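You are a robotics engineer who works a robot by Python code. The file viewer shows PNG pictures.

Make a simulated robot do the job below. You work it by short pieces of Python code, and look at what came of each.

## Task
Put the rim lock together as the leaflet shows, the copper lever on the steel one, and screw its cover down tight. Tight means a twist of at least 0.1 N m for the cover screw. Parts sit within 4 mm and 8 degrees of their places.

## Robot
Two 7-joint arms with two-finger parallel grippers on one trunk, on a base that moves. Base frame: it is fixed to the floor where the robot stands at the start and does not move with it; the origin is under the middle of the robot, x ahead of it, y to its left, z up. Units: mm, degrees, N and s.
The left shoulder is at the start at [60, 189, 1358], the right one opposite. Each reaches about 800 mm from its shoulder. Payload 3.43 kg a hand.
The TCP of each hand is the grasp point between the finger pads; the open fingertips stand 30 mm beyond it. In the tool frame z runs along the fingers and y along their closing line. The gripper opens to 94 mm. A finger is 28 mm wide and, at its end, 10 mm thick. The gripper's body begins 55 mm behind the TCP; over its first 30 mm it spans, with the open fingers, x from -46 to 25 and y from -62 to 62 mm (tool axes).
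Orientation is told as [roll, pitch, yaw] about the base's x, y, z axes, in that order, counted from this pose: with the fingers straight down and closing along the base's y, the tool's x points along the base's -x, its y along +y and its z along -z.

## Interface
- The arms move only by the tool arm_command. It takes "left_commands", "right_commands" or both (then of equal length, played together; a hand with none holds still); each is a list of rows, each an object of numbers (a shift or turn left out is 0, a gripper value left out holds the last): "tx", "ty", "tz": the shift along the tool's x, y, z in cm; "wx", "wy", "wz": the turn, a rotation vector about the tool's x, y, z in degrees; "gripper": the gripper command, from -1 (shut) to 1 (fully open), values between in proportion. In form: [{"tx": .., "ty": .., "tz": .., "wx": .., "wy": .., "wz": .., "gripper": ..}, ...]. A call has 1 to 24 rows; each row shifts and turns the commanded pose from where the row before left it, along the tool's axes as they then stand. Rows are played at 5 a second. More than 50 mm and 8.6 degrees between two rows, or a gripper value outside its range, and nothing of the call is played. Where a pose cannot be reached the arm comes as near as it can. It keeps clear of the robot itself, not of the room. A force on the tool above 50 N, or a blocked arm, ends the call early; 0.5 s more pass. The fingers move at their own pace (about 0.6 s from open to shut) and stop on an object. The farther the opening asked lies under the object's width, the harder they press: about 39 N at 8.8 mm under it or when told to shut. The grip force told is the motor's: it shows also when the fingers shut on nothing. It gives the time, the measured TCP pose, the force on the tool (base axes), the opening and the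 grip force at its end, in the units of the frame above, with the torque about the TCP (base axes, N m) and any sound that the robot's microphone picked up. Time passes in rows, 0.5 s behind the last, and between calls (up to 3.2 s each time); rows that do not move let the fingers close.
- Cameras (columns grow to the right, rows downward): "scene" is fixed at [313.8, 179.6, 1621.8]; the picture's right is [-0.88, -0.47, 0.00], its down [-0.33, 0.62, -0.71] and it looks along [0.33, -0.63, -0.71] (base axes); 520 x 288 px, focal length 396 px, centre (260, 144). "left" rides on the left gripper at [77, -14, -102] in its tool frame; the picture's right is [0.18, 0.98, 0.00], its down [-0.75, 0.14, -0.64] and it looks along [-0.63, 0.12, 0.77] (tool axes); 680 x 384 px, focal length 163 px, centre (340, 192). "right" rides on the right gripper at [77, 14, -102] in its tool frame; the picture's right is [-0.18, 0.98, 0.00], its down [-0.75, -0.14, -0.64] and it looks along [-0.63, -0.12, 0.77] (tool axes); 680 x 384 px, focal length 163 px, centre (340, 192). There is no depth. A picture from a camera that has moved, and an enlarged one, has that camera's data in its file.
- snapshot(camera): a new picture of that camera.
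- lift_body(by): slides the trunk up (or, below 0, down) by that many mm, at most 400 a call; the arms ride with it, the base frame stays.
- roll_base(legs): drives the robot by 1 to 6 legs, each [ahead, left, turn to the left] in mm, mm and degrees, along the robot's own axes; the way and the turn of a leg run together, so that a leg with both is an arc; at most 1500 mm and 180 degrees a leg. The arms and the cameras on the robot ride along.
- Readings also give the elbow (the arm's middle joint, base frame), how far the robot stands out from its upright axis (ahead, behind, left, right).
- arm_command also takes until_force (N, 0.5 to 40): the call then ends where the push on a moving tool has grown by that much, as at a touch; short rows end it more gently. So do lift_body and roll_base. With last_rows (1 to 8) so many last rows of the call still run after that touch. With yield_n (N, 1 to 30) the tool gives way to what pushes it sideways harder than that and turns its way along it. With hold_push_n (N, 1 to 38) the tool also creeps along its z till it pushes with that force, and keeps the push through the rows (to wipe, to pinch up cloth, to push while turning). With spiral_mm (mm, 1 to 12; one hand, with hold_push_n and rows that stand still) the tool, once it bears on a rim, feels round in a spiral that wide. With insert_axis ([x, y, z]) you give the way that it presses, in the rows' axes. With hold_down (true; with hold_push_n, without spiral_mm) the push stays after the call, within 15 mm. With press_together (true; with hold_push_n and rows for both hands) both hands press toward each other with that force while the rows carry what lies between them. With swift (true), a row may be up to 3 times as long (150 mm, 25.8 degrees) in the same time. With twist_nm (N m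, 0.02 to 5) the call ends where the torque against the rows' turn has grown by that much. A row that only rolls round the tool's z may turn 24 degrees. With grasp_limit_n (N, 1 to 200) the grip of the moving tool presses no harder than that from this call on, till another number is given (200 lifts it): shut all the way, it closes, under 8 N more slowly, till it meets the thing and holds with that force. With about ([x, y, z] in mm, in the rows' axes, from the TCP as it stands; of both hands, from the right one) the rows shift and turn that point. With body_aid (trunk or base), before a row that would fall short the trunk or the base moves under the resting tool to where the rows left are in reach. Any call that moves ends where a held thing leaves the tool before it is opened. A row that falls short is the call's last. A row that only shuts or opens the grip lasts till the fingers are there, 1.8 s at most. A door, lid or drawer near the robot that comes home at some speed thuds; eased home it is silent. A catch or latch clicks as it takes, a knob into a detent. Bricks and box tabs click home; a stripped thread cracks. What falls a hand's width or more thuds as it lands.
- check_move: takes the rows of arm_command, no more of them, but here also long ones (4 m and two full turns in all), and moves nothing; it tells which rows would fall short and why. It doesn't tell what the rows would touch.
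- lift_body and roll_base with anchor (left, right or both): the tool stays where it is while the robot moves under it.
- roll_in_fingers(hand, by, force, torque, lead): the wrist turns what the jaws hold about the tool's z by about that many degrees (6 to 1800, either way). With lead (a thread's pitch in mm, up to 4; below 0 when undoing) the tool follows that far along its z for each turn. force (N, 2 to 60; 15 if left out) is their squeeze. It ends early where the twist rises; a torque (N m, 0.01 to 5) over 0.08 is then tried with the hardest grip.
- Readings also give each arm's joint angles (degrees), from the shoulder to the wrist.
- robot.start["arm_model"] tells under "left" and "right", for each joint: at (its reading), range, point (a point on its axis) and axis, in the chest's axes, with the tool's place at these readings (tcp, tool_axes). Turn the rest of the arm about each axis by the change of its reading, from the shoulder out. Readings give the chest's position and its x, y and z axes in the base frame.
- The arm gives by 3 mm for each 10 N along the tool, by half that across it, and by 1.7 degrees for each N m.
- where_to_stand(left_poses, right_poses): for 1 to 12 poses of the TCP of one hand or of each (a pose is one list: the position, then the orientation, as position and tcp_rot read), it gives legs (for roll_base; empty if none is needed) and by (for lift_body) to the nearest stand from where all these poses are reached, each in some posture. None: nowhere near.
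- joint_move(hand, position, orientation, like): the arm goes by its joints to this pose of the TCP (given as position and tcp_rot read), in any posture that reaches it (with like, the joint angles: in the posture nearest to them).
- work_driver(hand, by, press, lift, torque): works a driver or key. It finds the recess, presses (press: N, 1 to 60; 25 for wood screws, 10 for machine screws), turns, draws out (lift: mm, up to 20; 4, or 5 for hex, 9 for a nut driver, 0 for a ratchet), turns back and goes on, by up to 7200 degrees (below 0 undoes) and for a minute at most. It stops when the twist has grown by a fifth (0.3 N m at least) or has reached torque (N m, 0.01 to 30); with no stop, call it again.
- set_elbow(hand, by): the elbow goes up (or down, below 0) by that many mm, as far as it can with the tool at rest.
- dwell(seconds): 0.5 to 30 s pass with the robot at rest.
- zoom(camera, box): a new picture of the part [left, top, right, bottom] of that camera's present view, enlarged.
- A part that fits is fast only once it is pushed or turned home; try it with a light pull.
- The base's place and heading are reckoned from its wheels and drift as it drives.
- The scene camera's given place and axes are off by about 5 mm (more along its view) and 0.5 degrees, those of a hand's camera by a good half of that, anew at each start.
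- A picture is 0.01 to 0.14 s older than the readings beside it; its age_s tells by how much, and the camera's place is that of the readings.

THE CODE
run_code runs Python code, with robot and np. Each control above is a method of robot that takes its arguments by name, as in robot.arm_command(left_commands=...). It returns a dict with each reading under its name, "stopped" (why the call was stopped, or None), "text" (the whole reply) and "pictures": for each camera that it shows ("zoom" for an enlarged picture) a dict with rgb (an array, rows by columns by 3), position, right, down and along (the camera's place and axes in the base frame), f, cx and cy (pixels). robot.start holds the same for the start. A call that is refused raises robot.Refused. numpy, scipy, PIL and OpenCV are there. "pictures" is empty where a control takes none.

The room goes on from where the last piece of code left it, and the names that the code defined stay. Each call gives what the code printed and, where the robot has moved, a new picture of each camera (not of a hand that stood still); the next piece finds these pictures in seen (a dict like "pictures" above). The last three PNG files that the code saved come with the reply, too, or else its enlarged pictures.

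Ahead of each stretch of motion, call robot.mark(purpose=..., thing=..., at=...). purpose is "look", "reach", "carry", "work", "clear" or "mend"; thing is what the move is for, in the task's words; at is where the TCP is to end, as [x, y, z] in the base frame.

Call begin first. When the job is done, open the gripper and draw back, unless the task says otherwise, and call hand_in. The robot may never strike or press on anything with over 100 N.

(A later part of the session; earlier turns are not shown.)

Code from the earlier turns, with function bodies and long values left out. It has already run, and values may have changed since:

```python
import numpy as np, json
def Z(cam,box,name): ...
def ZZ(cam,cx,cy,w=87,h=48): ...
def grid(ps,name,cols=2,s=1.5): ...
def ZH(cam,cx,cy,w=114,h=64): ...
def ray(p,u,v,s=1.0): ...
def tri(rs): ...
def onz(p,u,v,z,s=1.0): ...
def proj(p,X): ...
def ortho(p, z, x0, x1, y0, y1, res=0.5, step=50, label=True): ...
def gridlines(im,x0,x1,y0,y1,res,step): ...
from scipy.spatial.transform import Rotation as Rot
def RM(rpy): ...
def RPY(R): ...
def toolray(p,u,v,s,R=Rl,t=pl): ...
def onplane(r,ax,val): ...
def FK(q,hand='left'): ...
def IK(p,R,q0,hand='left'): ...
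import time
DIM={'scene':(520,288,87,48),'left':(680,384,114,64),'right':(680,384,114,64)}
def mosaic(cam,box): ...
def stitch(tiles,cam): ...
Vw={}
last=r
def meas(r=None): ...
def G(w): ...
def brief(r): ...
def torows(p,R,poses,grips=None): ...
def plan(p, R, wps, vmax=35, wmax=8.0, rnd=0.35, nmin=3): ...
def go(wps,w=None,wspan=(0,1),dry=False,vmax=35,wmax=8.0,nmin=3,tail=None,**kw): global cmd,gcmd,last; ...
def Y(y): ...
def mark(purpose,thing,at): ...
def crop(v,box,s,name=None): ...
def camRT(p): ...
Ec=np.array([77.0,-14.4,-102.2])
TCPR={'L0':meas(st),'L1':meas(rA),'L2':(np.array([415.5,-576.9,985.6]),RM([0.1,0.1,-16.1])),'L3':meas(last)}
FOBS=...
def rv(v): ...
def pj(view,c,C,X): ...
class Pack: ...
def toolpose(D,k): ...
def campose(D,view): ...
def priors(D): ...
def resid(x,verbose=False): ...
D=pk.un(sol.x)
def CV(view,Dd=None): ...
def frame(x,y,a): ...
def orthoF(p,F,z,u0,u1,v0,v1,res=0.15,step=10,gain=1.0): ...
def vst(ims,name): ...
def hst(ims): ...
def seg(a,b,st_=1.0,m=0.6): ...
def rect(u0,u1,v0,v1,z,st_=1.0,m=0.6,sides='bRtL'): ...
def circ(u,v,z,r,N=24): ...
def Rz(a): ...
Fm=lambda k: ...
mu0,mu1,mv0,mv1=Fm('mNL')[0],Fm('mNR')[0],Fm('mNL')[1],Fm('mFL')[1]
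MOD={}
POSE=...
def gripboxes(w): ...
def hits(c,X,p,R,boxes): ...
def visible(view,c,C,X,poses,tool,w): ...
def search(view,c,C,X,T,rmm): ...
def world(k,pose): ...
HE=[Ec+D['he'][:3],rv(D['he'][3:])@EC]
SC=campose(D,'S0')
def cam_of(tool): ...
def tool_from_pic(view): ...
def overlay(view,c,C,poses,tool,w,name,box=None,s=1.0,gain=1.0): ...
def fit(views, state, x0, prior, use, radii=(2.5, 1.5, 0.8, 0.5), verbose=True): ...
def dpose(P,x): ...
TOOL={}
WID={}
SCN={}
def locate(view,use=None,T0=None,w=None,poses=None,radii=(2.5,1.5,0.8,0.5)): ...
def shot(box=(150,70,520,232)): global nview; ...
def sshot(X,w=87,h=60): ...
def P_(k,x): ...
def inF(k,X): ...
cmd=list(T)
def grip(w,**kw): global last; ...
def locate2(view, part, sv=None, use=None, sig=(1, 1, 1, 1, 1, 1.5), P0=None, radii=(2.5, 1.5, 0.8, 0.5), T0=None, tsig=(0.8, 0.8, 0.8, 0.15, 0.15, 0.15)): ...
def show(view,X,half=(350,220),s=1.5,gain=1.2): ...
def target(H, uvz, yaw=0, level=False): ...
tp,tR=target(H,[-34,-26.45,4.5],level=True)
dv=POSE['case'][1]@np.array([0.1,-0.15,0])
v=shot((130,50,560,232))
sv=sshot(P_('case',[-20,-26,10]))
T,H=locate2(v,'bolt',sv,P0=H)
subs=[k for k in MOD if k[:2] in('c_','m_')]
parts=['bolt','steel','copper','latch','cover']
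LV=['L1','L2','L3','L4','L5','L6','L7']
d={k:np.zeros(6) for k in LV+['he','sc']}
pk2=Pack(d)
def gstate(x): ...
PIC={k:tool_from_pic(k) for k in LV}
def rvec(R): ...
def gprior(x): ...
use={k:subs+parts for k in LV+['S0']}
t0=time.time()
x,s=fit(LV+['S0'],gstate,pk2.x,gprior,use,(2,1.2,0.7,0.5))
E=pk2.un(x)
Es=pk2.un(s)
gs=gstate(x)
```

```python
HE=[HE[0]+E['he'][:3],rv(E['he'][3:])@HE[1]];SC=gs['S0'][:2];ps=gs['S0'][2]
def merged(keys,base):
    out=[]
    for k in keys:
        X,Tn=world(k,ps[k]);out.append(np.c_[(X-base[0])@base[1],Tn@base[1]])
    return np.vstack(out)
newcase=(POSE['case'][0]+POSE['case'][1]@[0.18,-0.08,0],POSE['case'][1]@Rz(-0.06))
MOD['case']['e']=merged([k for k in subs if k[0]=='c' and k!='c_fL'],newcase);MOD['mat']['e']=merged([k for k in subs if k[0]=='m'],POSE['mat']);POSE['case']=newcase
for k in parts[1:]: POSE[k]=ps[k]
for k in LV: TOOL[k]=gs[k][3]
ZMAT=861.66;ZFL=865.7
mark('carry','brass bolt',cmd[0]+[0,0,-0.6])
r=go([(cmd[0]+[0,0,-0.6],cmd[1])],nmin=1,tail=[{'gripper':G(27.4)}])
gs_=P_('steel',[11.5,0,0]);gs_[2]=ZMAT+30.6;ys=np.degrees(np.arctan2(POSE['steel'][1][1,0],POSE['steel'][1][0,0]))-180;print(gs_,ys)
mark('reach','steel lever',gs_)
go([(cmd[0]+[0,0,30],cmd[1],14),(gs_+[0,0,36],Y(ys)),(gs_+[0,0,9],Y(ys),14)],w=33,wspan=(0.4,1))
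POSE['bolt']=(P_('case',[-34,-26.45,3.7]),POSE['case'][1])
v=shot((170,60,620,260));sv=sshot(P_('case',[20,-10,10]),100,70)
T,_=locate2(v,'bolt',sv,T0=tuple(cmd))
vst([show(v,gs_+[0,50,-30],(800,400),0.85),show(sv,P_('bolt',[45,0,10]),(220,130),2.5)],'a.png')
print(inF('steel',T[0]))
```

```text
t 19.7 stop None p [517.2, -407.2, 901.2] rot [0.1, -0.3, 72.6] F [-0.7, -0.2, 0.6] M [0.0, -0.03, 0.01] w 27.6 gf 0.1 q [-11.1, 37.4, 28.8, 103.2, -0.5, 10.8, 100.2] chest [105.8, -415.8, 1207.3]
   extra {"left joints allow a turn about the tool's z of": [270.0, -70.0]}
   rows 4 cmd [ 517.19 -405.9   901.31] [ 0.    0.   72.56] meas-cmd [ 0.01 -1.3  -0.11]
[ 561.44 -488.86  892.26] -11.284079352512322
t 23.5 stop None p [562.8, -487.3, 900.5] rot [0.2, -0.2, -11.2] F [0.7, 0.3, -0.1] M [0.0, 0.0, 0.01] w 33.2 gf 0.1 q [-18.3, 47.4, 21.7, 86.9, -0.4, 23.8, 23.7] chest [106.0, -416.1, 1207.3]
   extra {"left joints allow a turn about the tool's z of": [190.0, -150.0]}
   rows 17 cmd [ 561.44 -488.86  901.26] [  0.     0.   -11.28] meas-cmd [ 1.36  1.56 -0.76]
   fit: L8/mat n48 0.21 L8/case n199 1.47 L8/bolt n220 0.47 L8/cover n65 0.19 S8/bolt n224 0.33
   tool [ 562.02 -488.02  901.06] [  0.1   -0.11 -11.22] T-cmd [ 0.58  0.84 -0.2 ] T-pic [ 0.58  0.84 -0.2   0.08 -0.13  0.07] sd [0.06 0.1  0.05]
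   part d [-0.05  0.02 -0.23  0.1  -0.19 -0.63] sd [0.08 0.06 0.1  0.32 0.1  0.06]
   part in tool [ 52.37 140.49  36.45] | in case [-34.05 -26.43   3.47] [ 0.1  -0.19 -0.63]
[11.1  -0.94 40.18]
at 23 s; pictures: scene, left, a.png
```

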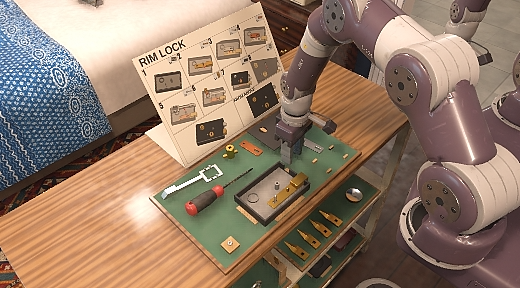

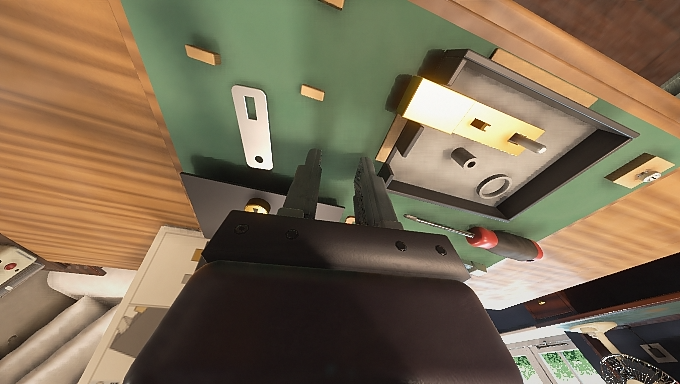

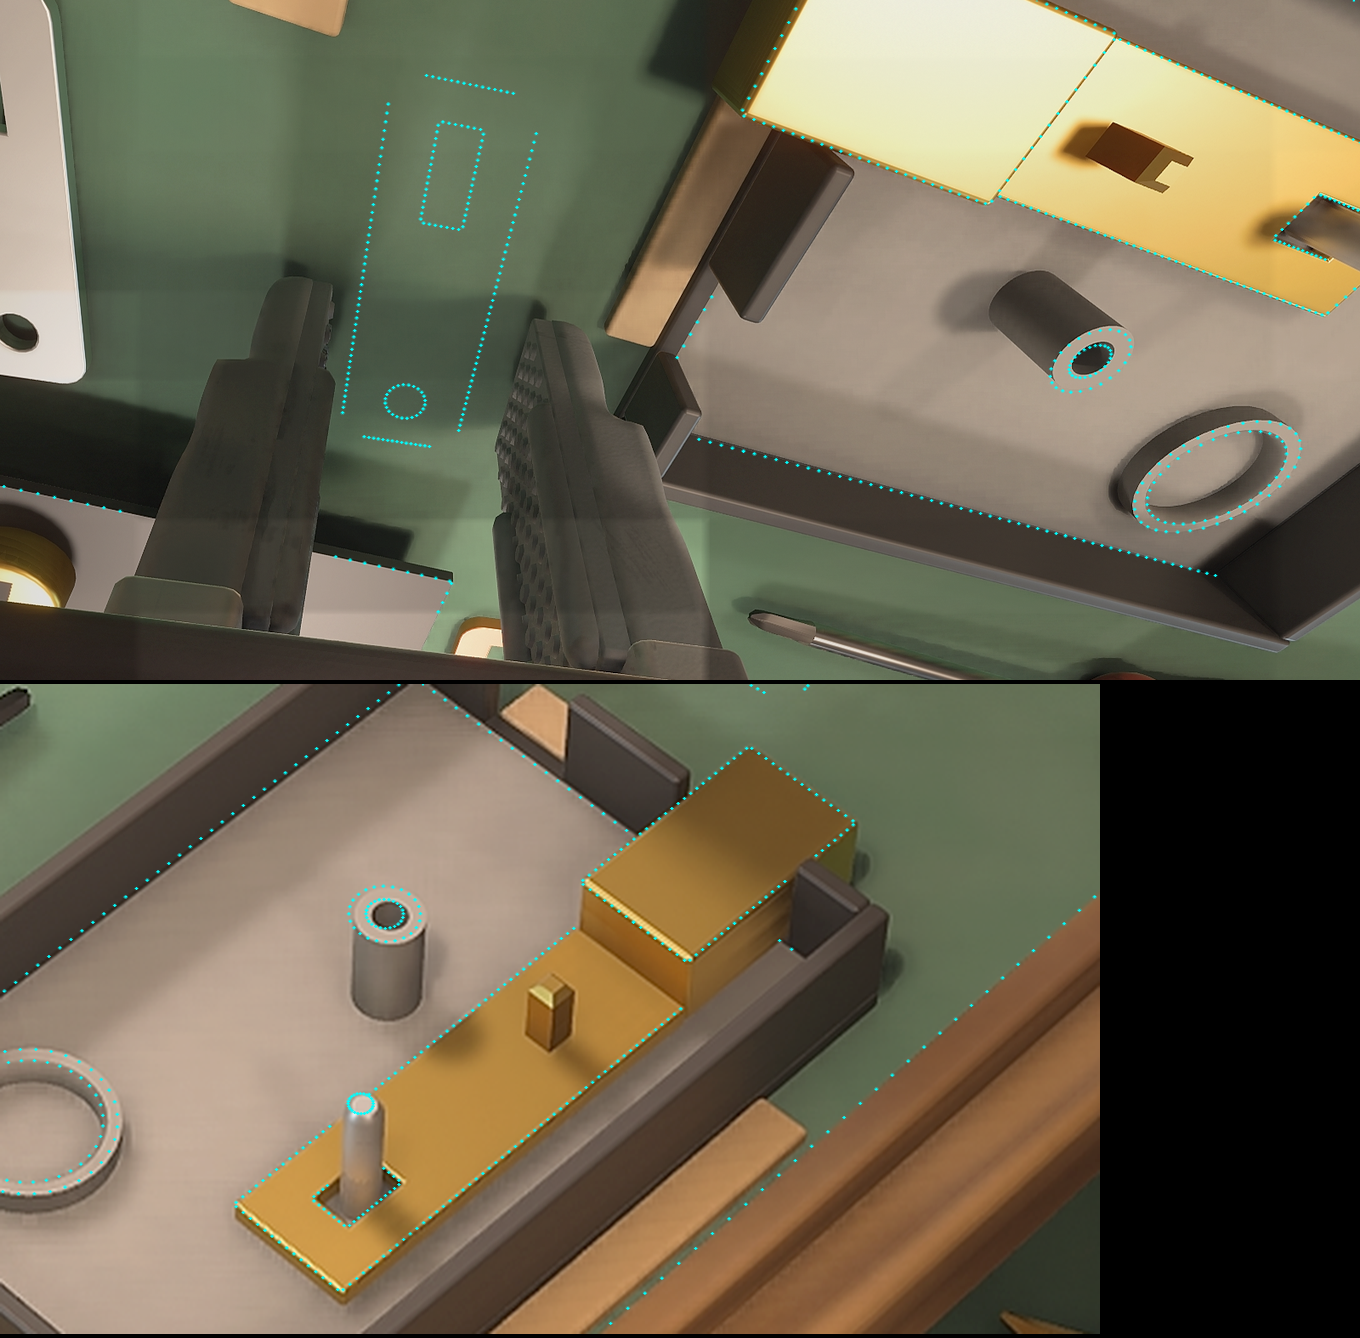

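```python
print(last['text'])
def HV(view):
    c,C=cam_of(TOOL[view]) if Vw[view]['cam']=='left' else SC
    o=dict(Vw[view]);o.update(position=c,right=C[:,0],down=C[:,1],along=C[:,2]);return o
def full2m(view,u,v_):
    p=Vw[view];f0=163.34 if p['cam']!='scene' else 395.63;W,Hh=DIM[p['cam']][:2]
    return p['cx']+(u-W/2)*p['f']/f0,p['cy']+(v_-Hh/2)*p['f']/f0
a=onz(HV(v),*full2m(v,259,158.5),865.3);b=onz(HV(v),*full2m(v,251,109),865.3);print(a,b)
POSE['steel']=(np.r_[a[:2],POSE['steel'][0][2]],Rz(np.degrees(np.arctan2(*(b-a)[1::-1]))))
Vw['S8']=mosaic('scene',[145,100,368,280])
def yawof(R): return float(np.degrees(np.arctan2(R[1,0],R[0,0])))
def locateN(view,sv,free,held=None,P0=None,hsig=(1,1,.6,1,1,1.5),T0=None,radii=(2.5,1.5,0.8,0.5),tsig=(.8,.8,.8,.15,.15,.15),fsig=(1.5,1.5,1.5),skip=()):
    # hand pose, planar poses of 'free' parts, and the held part's pose in the hand
    w=last['left_width'];T0=T0 or (cmd[0],meas()[1]);nf=len(free);base=dict(POSE)
    def state(x):
        T=dpose(T0,x[:6]);ps=dict(base)
        for i,k in enumerate(free):
            e=x[6+3*i:9+3*i];ps[k]=(base[k][0]+base[k][1]@[e[0],e[1],0],base[k][1]@Rz(e[2]))
        if held:
            b=(T[0]+T[1]@P0[0],T[1]@P0[1]);e=x[-6:];ps[held]=(b[0]+b[1]@e[:3],b[1]@rv(e[3:]))
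        return {view:(*cam_of(T),ps,T,w),sv:(*SC,ps,T,w)}
    sg=np.r_[tsig,list(fsig)*nf,hsig if held else []]
    x,s=fit([view,sv],state,np.zeros(len(sg)),lambda x:x/sg,{view:[k for k in POSE if k not in skip],sv:list(free)+([held] if held else [])},radii)
    _,_,ps,T,_=state(x)[view];POSE.update(ps)
    for k in(view,sv): TOOL[k]=T;WID[k]=w;SCN[k]=dict(POSE)
    print('   tool',T[0],RPY(T[1]),'T-cmd',T[0]-cmd[0],'sd',s[:3],'tips in case',inF('case',T[0]+30*T[1][:,2]))
    for i,k in enumerate(free): print('   ',k,'d',x[6+3*i:9+3*i],'sd',s[6+3*i:9+3*i],'in case',inF('case',POSE[k][0]),round(yawof(POSE['case'][1].T@POSE[k][1]),2))
    H=None
    if held:
        H=(T[1].T@(ps[held][0]-T[0]),T[1].T@ps[held][1])
        print('    held d',x[-6:],'sd',s[-6:],'in tool',H[0],'| in case',inF('case',ps[held][0]),Rot.from_matrix(POSE['case'][1].T@ps[held][1]).as_euler('xyz',degrees=True))
    return T,H
POSE['bolt']=(P_('case',[-34,-26.45,3.67]),POSE['case'][1])
T,_=locateN(v,'S8',['case','bolt','steel','copper','latch','cover'])
print(POSE['steel'][0],yawof(POSE['steel'][1]))
overlay('S8',*SC,POSE,T,33,'a.png');overlay(v,*cam_of(T),POSE,T,33,'b.png',s=0.6,gain=1.2);
```

```text
time_s: 23.5
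left_position: [562.8, -487.3, 900.5]
left_tcp_rot: [0.2, -0.2, -11.2]
left_force: [0.7, 0.3, -0.1]
left_moment: [0.0, 0.0, 0.01]
left_width: 33.2
left_grip_force: 0.1
left_joint angles: [-18.3, 47.4, 21.7, 86.9, -0.4, 23.8, 23.7]
left_elbow: [444.4, -404.2, 1339.5]
right_position: [278.8, -850.3, 975.5]
right_tcp_rot: [0.1, 0.1, -16.1]
right_force: [-1.4, 0.3, -0.4]
right_moment: [-0.04, 0.03, 0.0]
right_width: 94.1
right_grip_force: 0.0
right_joint angles: [38.4, 18.6, 30.4, 117.4, 0.1, 13.6, -38.6]
right_elbow: [219.8, -773.4, 1434.3]
left joints allow a turn about the tool's z of: [190.0, -150.0]
trunk travel left (down, up): [-780.0, 210.0]
robot x, y, heading: [104.5, -413.6, -16.2]
stands out: [510.0, 231.0, 270.0, 432.0]
chest position: [106.0, -416.1, 1207.3]
chest axes: [[0.9607, -0.2776, -0.0016], [0.2776, 0.9607, 0.001], [0.0013, -0.0014, 1.0]]
[ 555.7  -561.52  865.3 ] [ 513.93 -553.77  865.3 ]
   fit: L8/mat n59 0.10 L8/case n247 0.43 L8/bolt n222 0.37 L8/steel n190 0.84 L8/cover n65 0.16 S8/case n219 0.13 S8/bolt n225 0.13 S8/steel n143 0.43 S8/copper n190 0.31 S8/latch n280 0.32 S8/cover n107 0.19
   tool [ 561.88 -488.16  901.05] [  0.12  -0.1  -11.13] T-cmd [ 0.44  0.7  -0.21] sd [0.06 0.07 0.05] tips in case [99.47 42.38  9.75]
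    case d [ 0.29 -0.84 -0.29] sd [0.06 0.04 0.05] in case [0. 0. 0.] -0.0
    bolt d [ 0.06 -0.25 -0.52] sd [0.08 0.04 0.04] in case [-34.09 -26.04   3.67] -0.22
    steel d [-1.16  0.22 -0.27] sd [0.08 0.09 0.14] in case [171.33  60.12  -0.42] -82.93
    copper d [ 0.01 -0.02 -0.07] sd [0.1  0.13 0.24] in case [ 49.29 168.36  -0.1 ] -84.56
    latch d [-0.07 -0.05  0.06] sd [0.08 0.08 0.08] in case [-82.46 150.46  -0.18] 169.74
    cover d [ 0.03 -0.01  0.01] sd [0.09 0.11 0.08] in case [176.76 142.37  13.67] 0.29
[ 556.8  -561.94  860.88] 169.22060545960795
at 23 s; pictures: a.png, b.png
```

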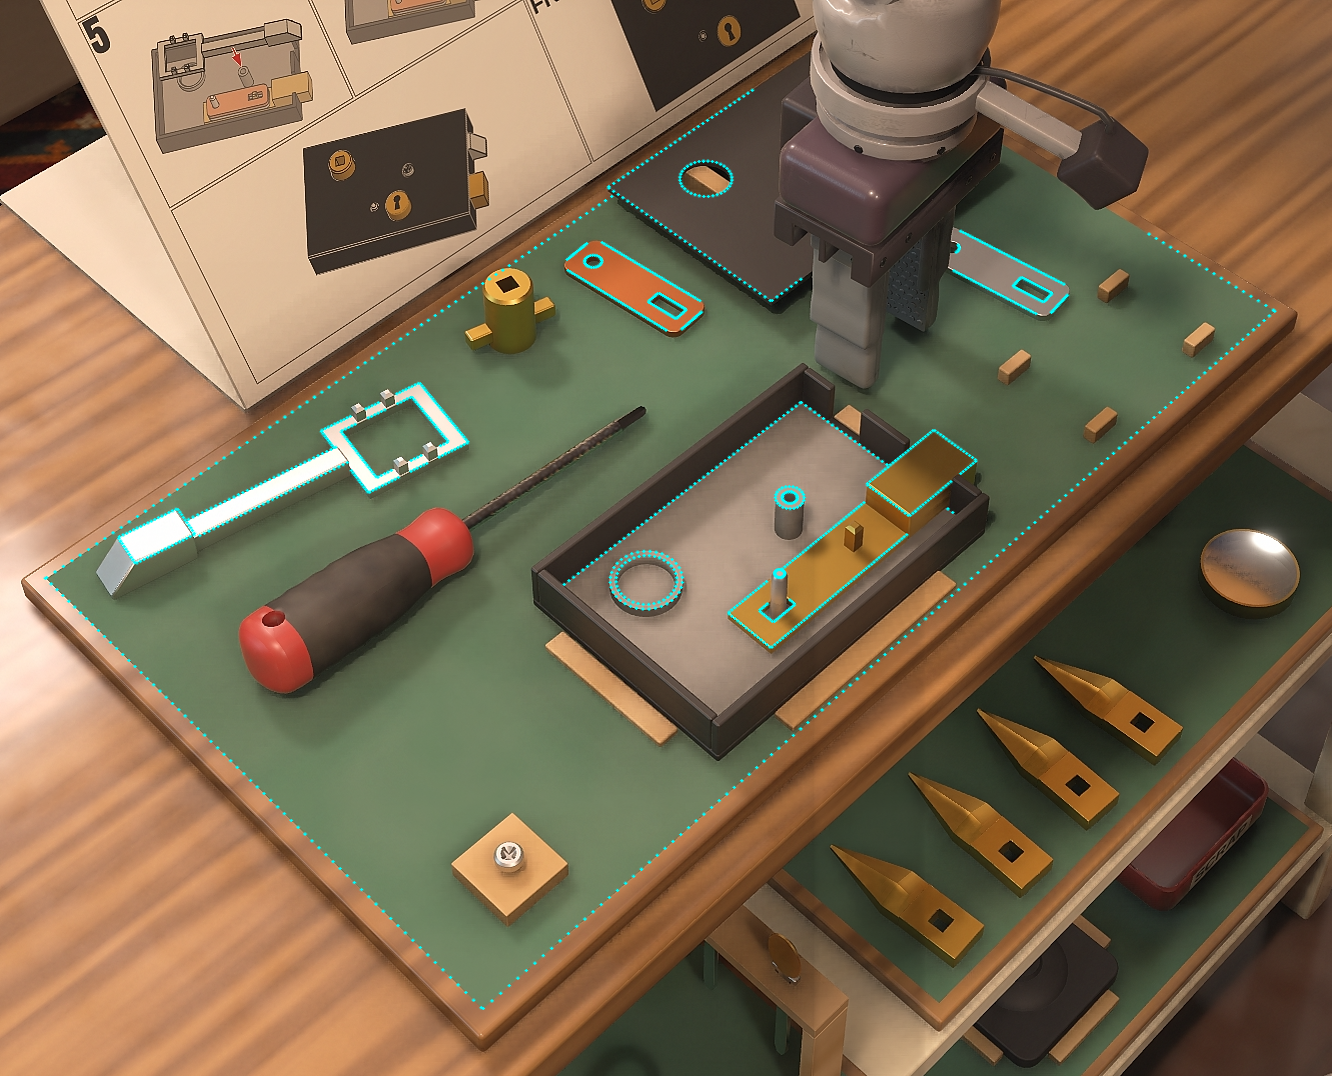

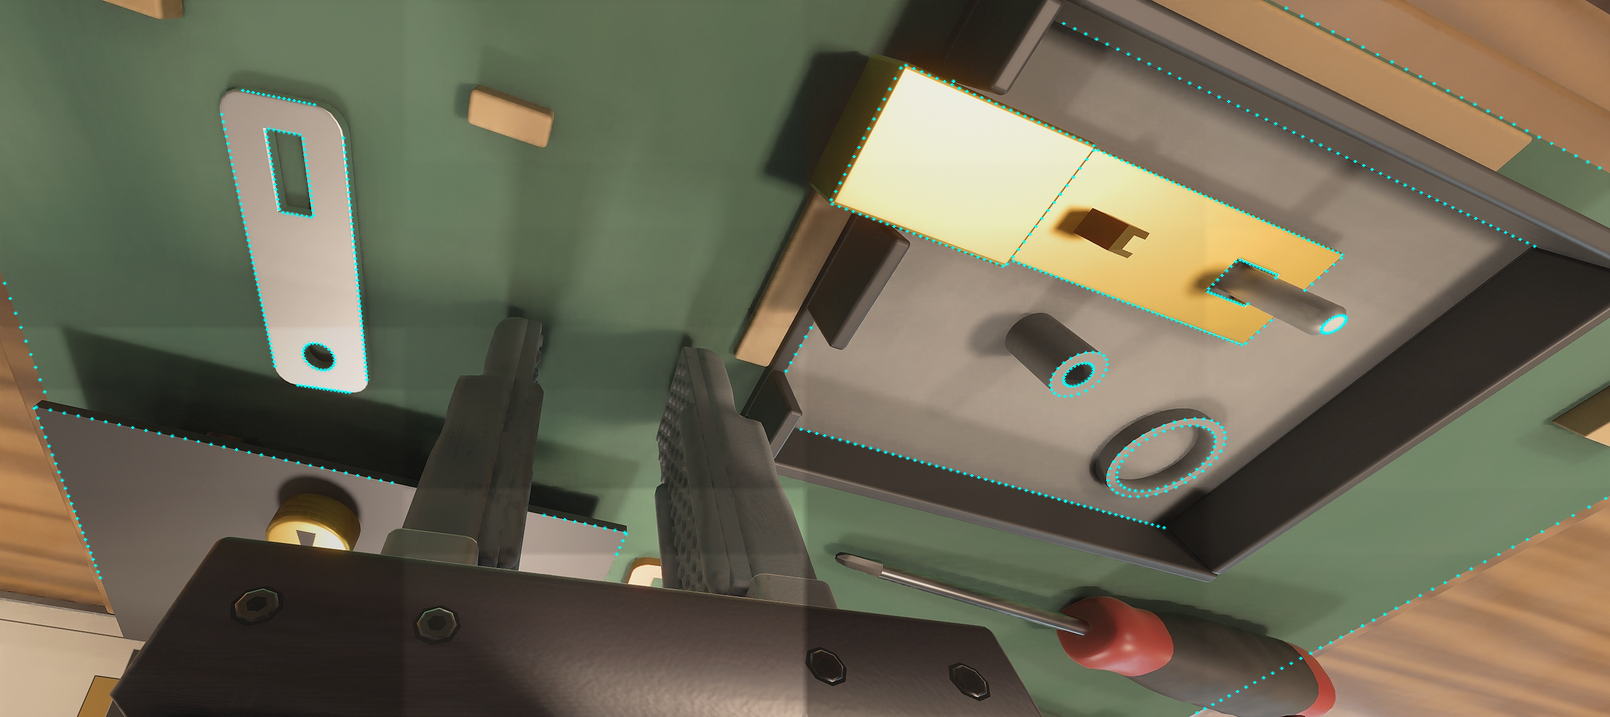

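```python
gs_=P_('steel',[11.5,0,0]);gs_[2]=ZMAT+30.5;ys=yawof(POSE['steel'][1])-180
off=T[0]-cmd[0]
mark('reach','steel lever',gs_)
go([((cmd[0]+gs_)/2*[1,1,0]+[0,0,908],Y(ys)),(gs_-off+[0,0,14],Y(ys)),(gs_-off+[0,0,1.2],Y(ys),8)],vmax=25)
v=shot((170,60,620,260));sv=sshot(gs_+[0,0,-30])
T,_=locateN(v,sv,['steel'])
print(inF('steel',T[0]),T[0][2]-30-ZMAT)
vst([show(v,gs_+[0,0,-30],(500,400),1)],'a.png')
```

```text
t 25.1 stop None p [546.1, -561.0, 893.1] rot [0.2, -0.2, -11.1] F [-0.2, -0.3, 0.3] M [0.0, -0.01, -0.01] w 33.2 gf 0.1 q [-27.1, 53.5, 18.6, 78.7, -0.4, 29.0, 32.5] chest [105.9, -417.3, 1207.7]
   extra {"left joints allow a turn about the tool's z of": [200.0, -140.0]}
   rows 7 cmd [ 545.06 -560.49  893.57] [  0.     0.   -10.78] meas-cmd [ 1.04 -0.51 -0.47]
   fit: L9/mat n57 0.16 L9/case n177 0.28 L9/bolt n203 0.54 L9/steel n190 0.48 L9/latch n32 0.24 L9/cover n25 0.20 S9/steel n112 0.49
   tool [ 545.23 -560.33  893.32] [  0.13  -0.11 -11.12] T-cmd [ 0.16  0.16 -0.25] sd [0.07 0.07 0.07] tips in case [173.26  48.66   2.02]
    steel d [ 0.07 -0.18  0.12] sd [0.08 0.09 0.12] in case [171.16  60.03  -0.42] -82.81
[11.6   0.73 32.44] 1.6616801362413298
at 25 s; pictures: scene, left, a.png
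```

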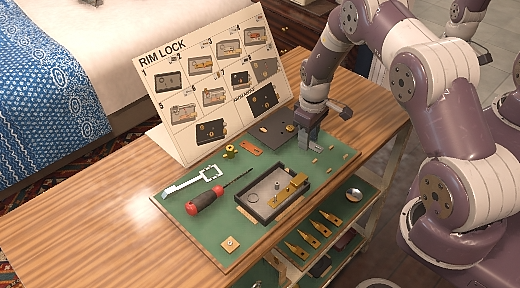

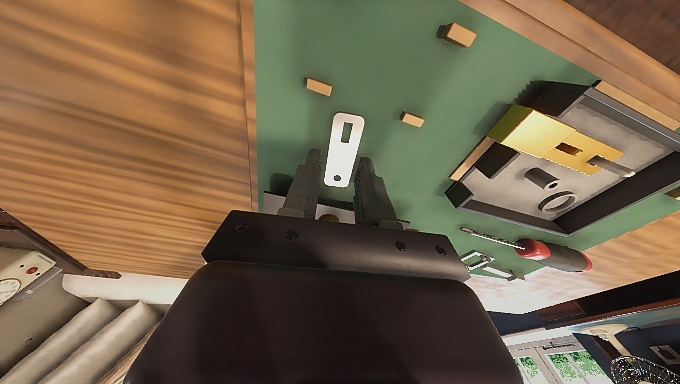

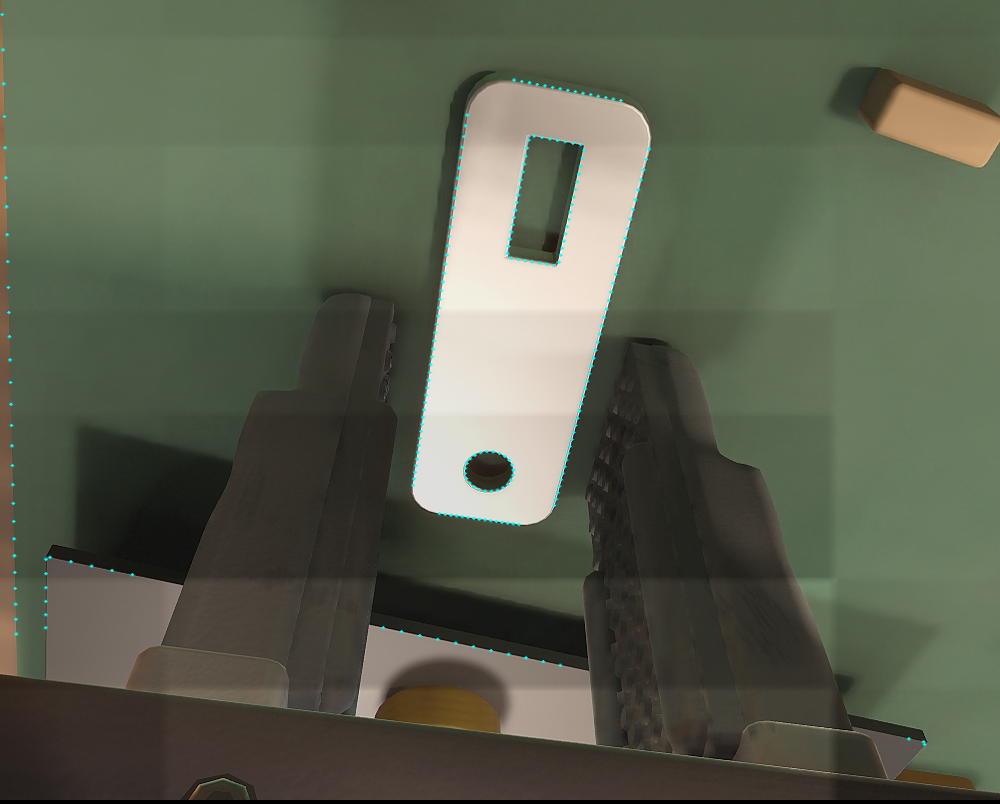

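```python
gs_=P_('steel',[11.5,0,0]);gs_[2]=ZMAT+30.55
go([(cmd[0]+gs_-T[0],cmd[1])],nmin=1,tail=[{'gripper':-1}],grasp_limit_n=25)
v=shot((170,60,620,260));sv=sshot(gs_+[0,0,-30])
def inhand(k,T): return T[1].T@(POSE[k][0]-T[0]),T[1].T@POSE[k][1]
T,H=locateN(v,sv,[],'steel',inhand('steel',(gs_,T[1])))
print(T[0][2]-30-ZMAT)
vst([show(v,gs_+[0,0,-30],(400,370),1)],'a.png')
```

```text
t 26.5 stop None p [543.9, -558.9, 892.3] rot [0.1, 0.0, -10.8] F [0.2, -0.2, -0.1] M [0.03, 0.0, 0.01] w 23.8 gf 22.8 q [-26.9, 53.4, 18.8, 78.9, -0.3, 28.9, 32.5] chest [105.9, -417.2, 1207.7]
   extra {"left joints allow a turn about the tool's z of": [200.0, -140.0]}
   rows 4 cmd [ 545.3  -559.79  892.46] [  0.     0.   -10.78] meas-cmd [-1.4   0.89 -0.16]
   fit: L10/mat n59 0.18 L10/case n178 0.26 L10/bolt n208 0.57 L10/steel n140 0.93 L10/latch n16 0.20 L10/cover n23 0.27 S10/steel n102 0.41
   tool [ 545.17 -558.07  892.34] [  0.1    0.01 -10.67] T-cmd [-0.12  1.72 -0.12] sd [0.07 0.08 0.07] tips in case [171.15  47.86   1.04]
    held d [ 0.04 -0.06 -0.06  0.69 -0.04  0.03] sd [0.09 0.13 0.15 0.6  0.21 0.17] in tool [-11.4    0.08  31.41] | in case [169.64  59.15  -0.37] [  0.72  -0.16 -82.33]
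0.6794549459236805
at 27 s; pictures: scene, left, a.png
```

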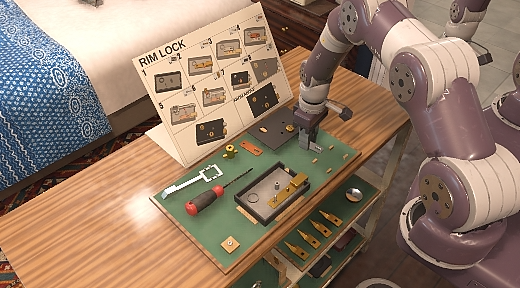

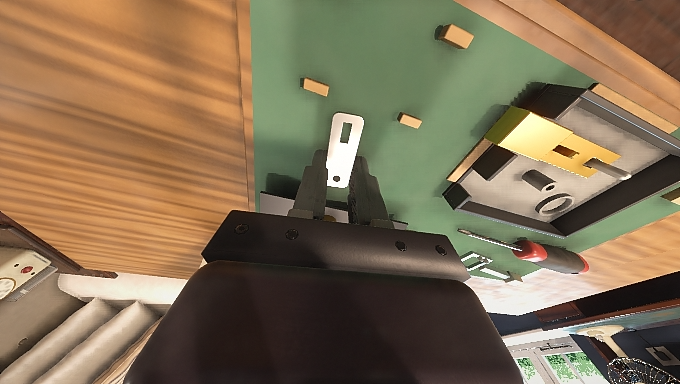

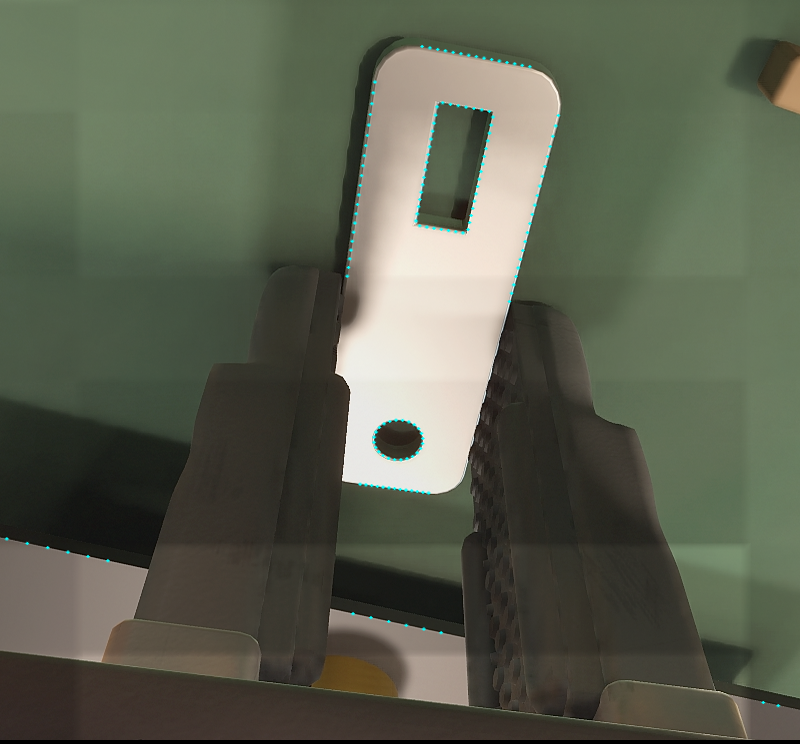

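```python
tp,tR=target(H,[-34,-26.4,7.5],yaw=0.2,level=True);print(tp,RPY(tR))
mark('carry','steel lever',tp)
go([(cmd[0]+[0,0,36],cmd[1],20),(tp+[0,0,40],tR),(tp+[0,0,24.3],tR,9)])
v=shot((100,30,520,235));sv=sshot(P_('case',[-20,-10,20]))
T,H=locateN(v,sv,['case','bolt'],'steel',H,fsig=(.5,.5,.5))
def look(X,a=(330,330),b=(150,110)): vst([hst([show(v,X,a,1.3),show(sv,X,b,2.8)])],'a.png')
look(P_('steel',[22,0,4]))
```

```text
[ 533.92 -350.84  900.21] [ 0.    0.   71.86]
t 30.4 stop None p [534.5, -350.3, 924.8] rot [0.0, -0.2, 71.7] F [0.3, -0.3, -0.4] M [0.03, -0.02, 0.02] w 23.7 gf 22.7 q [-1.3, 33.9, 27.4, 107.0, -1.1, 11.5, 90.1] chest [106.3, -416.4, 1210.4]
   extra {"left joints allow a turn about the tool's z of": [260.0, -80.0]}
   rows 17 cmd [ 533.92 -350.84  924.51] [ 0.    0.   71.86] meas-cmd [0.58 0.54 0.29]
   fit: L11/mat n72 0.47 L11/case n210 0.44 L11/bolt n106 0.42 L11/steel n140 0.69 L11/copper n18 0.14 L11/latch n201 0.44 S11/case n112 0.24 S11/bolt n121 0.24 S11/steel n40 0.21
   tool [ 533.77 -350.19  925.11] [-0.13 -0.3  71.67] T-cmd [-0.15  0.64  0.6 ] sd [0.07 0.11 0.12] tips in case [-23.19 -26.66  33.81]
    case d [-0.07 -0.03 -0.13] sd [0.08 0.06 0.06] in case [0. 0. 0.] -0.0
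    bolt d [-0.09 -0.04 -0.09] sd [0.09 0.07 0.07] in case [-34.04 -26.12   3.67] -0.19
    held d [ 0.08  0.07 -0.01 -0.51 -0.75 -0.  ] sd [0.12 0.12 0.16 0.84 0.4  0.17] in tool [-11.32   0.01  31.42] | in case [-34.52 -26.6   32.45] [ 0.45 -0.6   0.12]
at 30 s; pictures: scene, left, a.png
```

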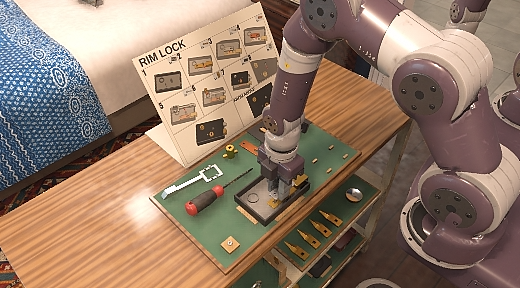

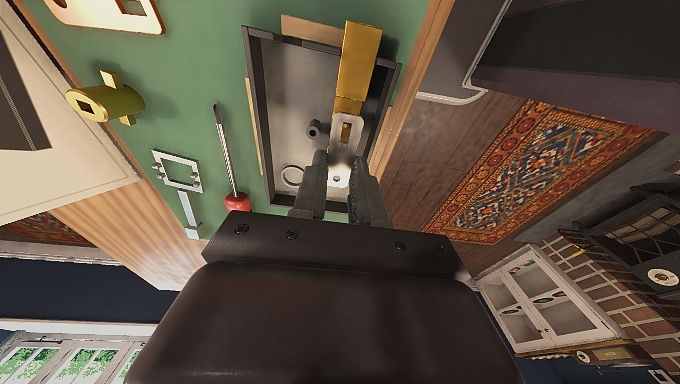

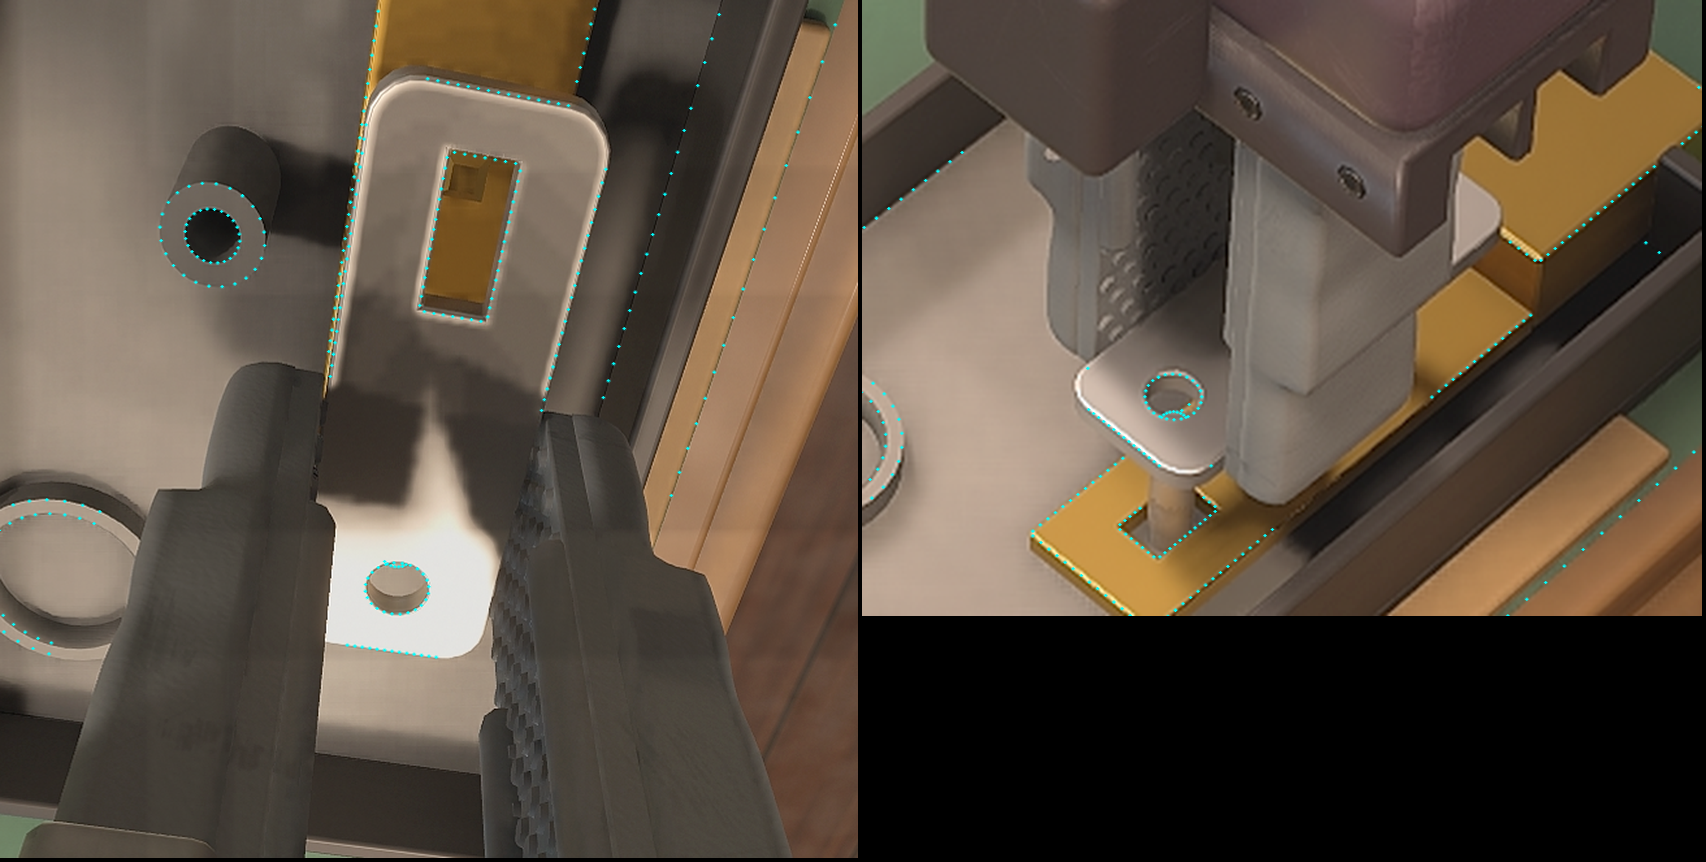

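```python
dv=POSE['case'][1]@np.array([0.2,0.3,0])
r=go([(cmd[0]+dv+[0,0,-3],cmd[1],3),(cmd[0]+dv+[0,0,-7],cmd[1],3),(cmd[0]+dv+[0,0,-24.3],cmd[1],4)],until_force=3)
v=shot((100,30,520,235));sv=sshot(P_('case',[-20,-10,20]))
T,H=locateN(v,sv,['case','bolt'],'steel',H,fsig=(.5,.5,.5))
look(P_('steel',[22,0,4]))
```

```text
t 31.7 stop stopped in row 4 (left hand): the force on the tool changed by as much as was asked; the commanded pose now lies on the row's line, as far along as the tool got p [534.0, -351.7, 920.6] rot [-0.1, -0.3, 71.7] F [0.0, 0.0, -0.5] M [-0.02, 0.0, -0.01] w 23.7 gf 22.7 q [-1.2, 34.5, 27.6, 106.5, -1.1, 11.1, 90.0] chest [106.2, -416.5, 1210.4]
   extra {"left joints allow a turn about the tool's z of": [260.0, -80.0], 'stopped in row 4 (left hand)': "the force on the tool changed by as much as was asked; the commanded pose now lies on the row's line, as far along as the tool got"}
   fit: L12/mat n71 0.49 L12/case n221 0.48 L12/bolt n104 0.45 L12/steel n140 0.72 L12/copper n16 0.11 L12/latch n209 0.48 S12/case n124 0.22 S12/bolt n111 0.21 S12/steel n41 0.21
   tool [ 533.98 -350.32  920.96] [-0.13 -0.32 71.66] T-cmd [-0.02  1.38  0.36] sd [0.07 0.1  0.11] tips in case [-23.18 -26.42  29.66]
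    case d [ 0.03 -0.    0.02] sd [0.07 0.06 0.05] in case [0. 0. 0.] -0.0
    bolt d [ 0.03 -0.03  0.  ] sd [0.1  0.08 0.07] in case [-34.05 -26.13   3.67] -0.2
    held d [ 0.   -0.04  0.03 -0.35 -0.46  0.07] sd [0.12 0.12 0.16 0.83 0.36 0.17] in tool [-11.32   0.06  31.39] | in case [-34.51 -26.4   28.34] [ 0.09 -1.04  0.17]
at 32 s; pictures: scene, left, a.png
```

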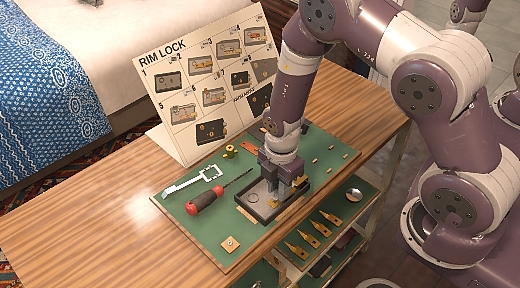

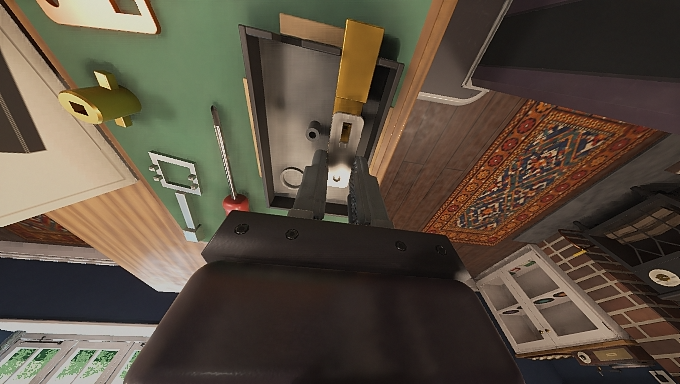

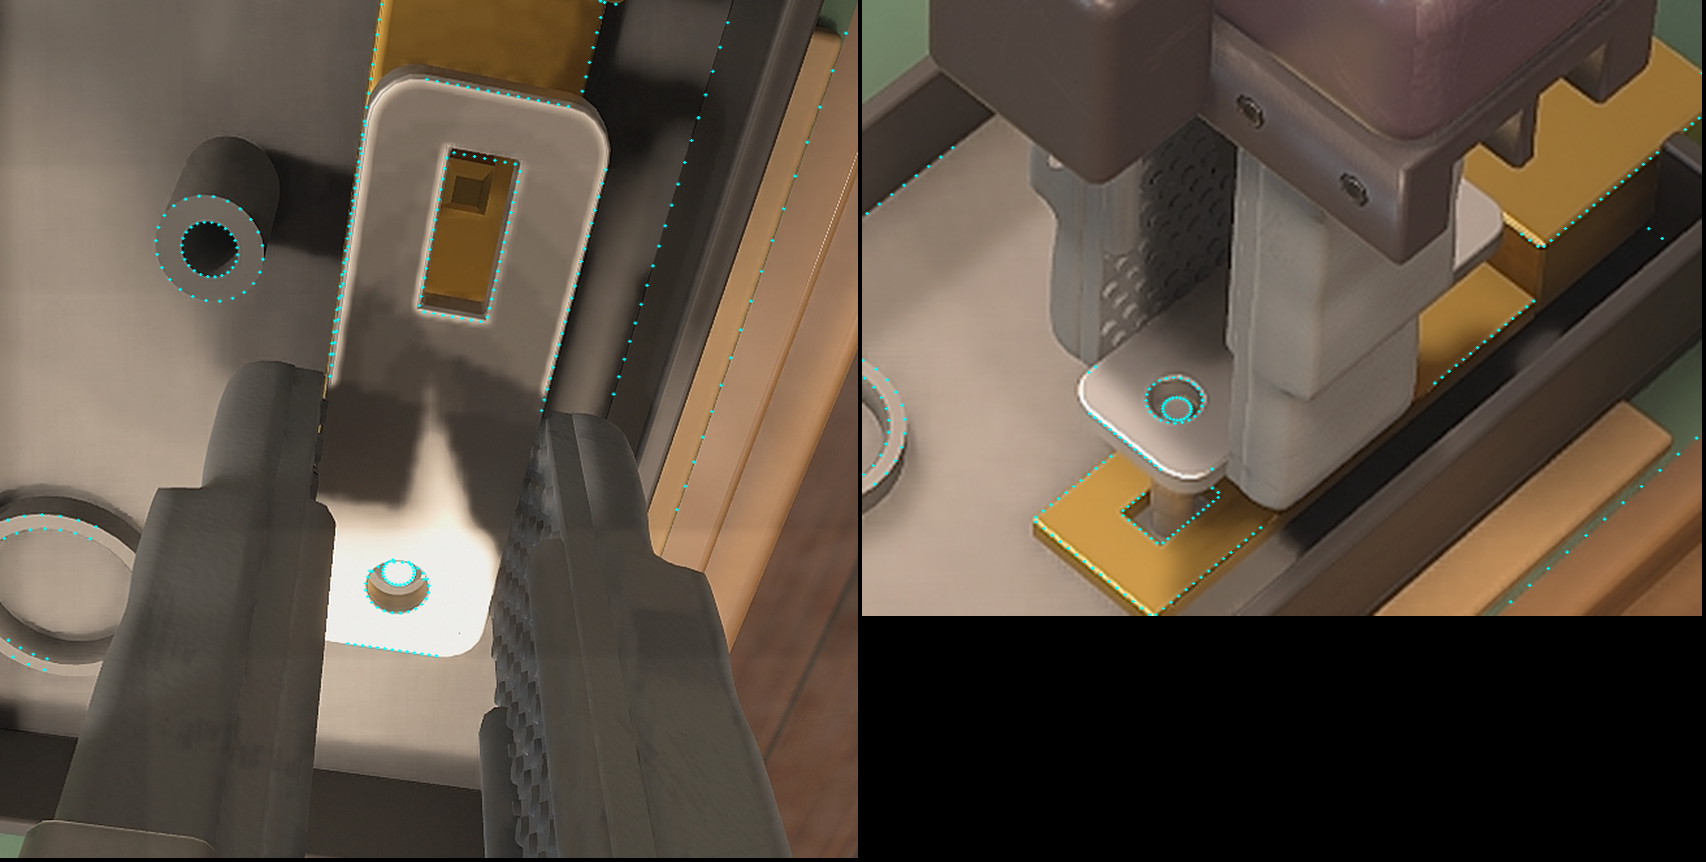

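```python
cmd=[T[0].copy(),tR]
dv=POSE['case'][1]@np.array([0.45,0.1,0])
r=go([(cmd[0]+dv+[0,0,-2],cmd[1],2),(cmd[0]+dv+[0,0,-20.4],cmd[1],3.5)],until_force=5)
v=shot((100,30,520,235));sv=sshot(P_('case',[-20,-10,20]))
T,H=locateN(v,sv,['case','bolt'],'steel',H,fsig=(.5,.5,.5),hsig=(1,1,.6,.5,.5,1))
look(P_('steel',[22,0,4]))
```

```text
t 33.8 stop None p [534.8, -351.1, 900.8] rot [-0.1, -0.3, 71.7] F [-0.5, 0.4, -0.1] M [0.01, 0.02, 0.0] w 23.7 gf 22.6 q [-1.3, 37.8, 28.7, 104.4, -1.3, 9.0, 90.4] chest [106.3, -416.5, 1210.4]
   extra {"left joints allow a turn about the tool's z of": [260.0, -80.0]}
   rows 9 cmd [ 533.93 -350.78  900.56] [ 0.    0.   71.86] meas-cmd [ 0.87 -0.32  0.24]
   fit: L13/mat n57 0.56 L13/case n224 0.52 L13/bolt n78 0.26 L13/steel n118 0.79 L13/copper n6 0.47 L13/latch n180 0.41 S13/case n122 0.29 S13/bolt n37 0.63 S13/steel n29 0.10
   tool [ 534.32 -350.88  901.14] [-0.05 -0.31 71.68] T-cmd [ 0.39 -0.1   0.58] sd [0.08 0.11 0.1 ] tips in case [-22.73 -26.04   9.84]
    case d [-0.04  0.1   0.05] sd [0.08 0.07 0.06] in case [0. 0. 0.] -0.0
    bolt d [0.06 0.02 0.05] sd [0.12 0.12 0.1 ] in case [-33.97 -26.18   3.67] -0.2
    held d [ 0.2  -0.03  0.1  -0.05 -0.32  0.04] sd [0.12 0.13 0.17 0.48 0.34 0.18] in tool [-11.12   0.09  31.29] | in case [-33.85 -26.05   8.61] [-0.04 -1.37  0.19]
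at 34 s; pictures: scene, left, a.png
```

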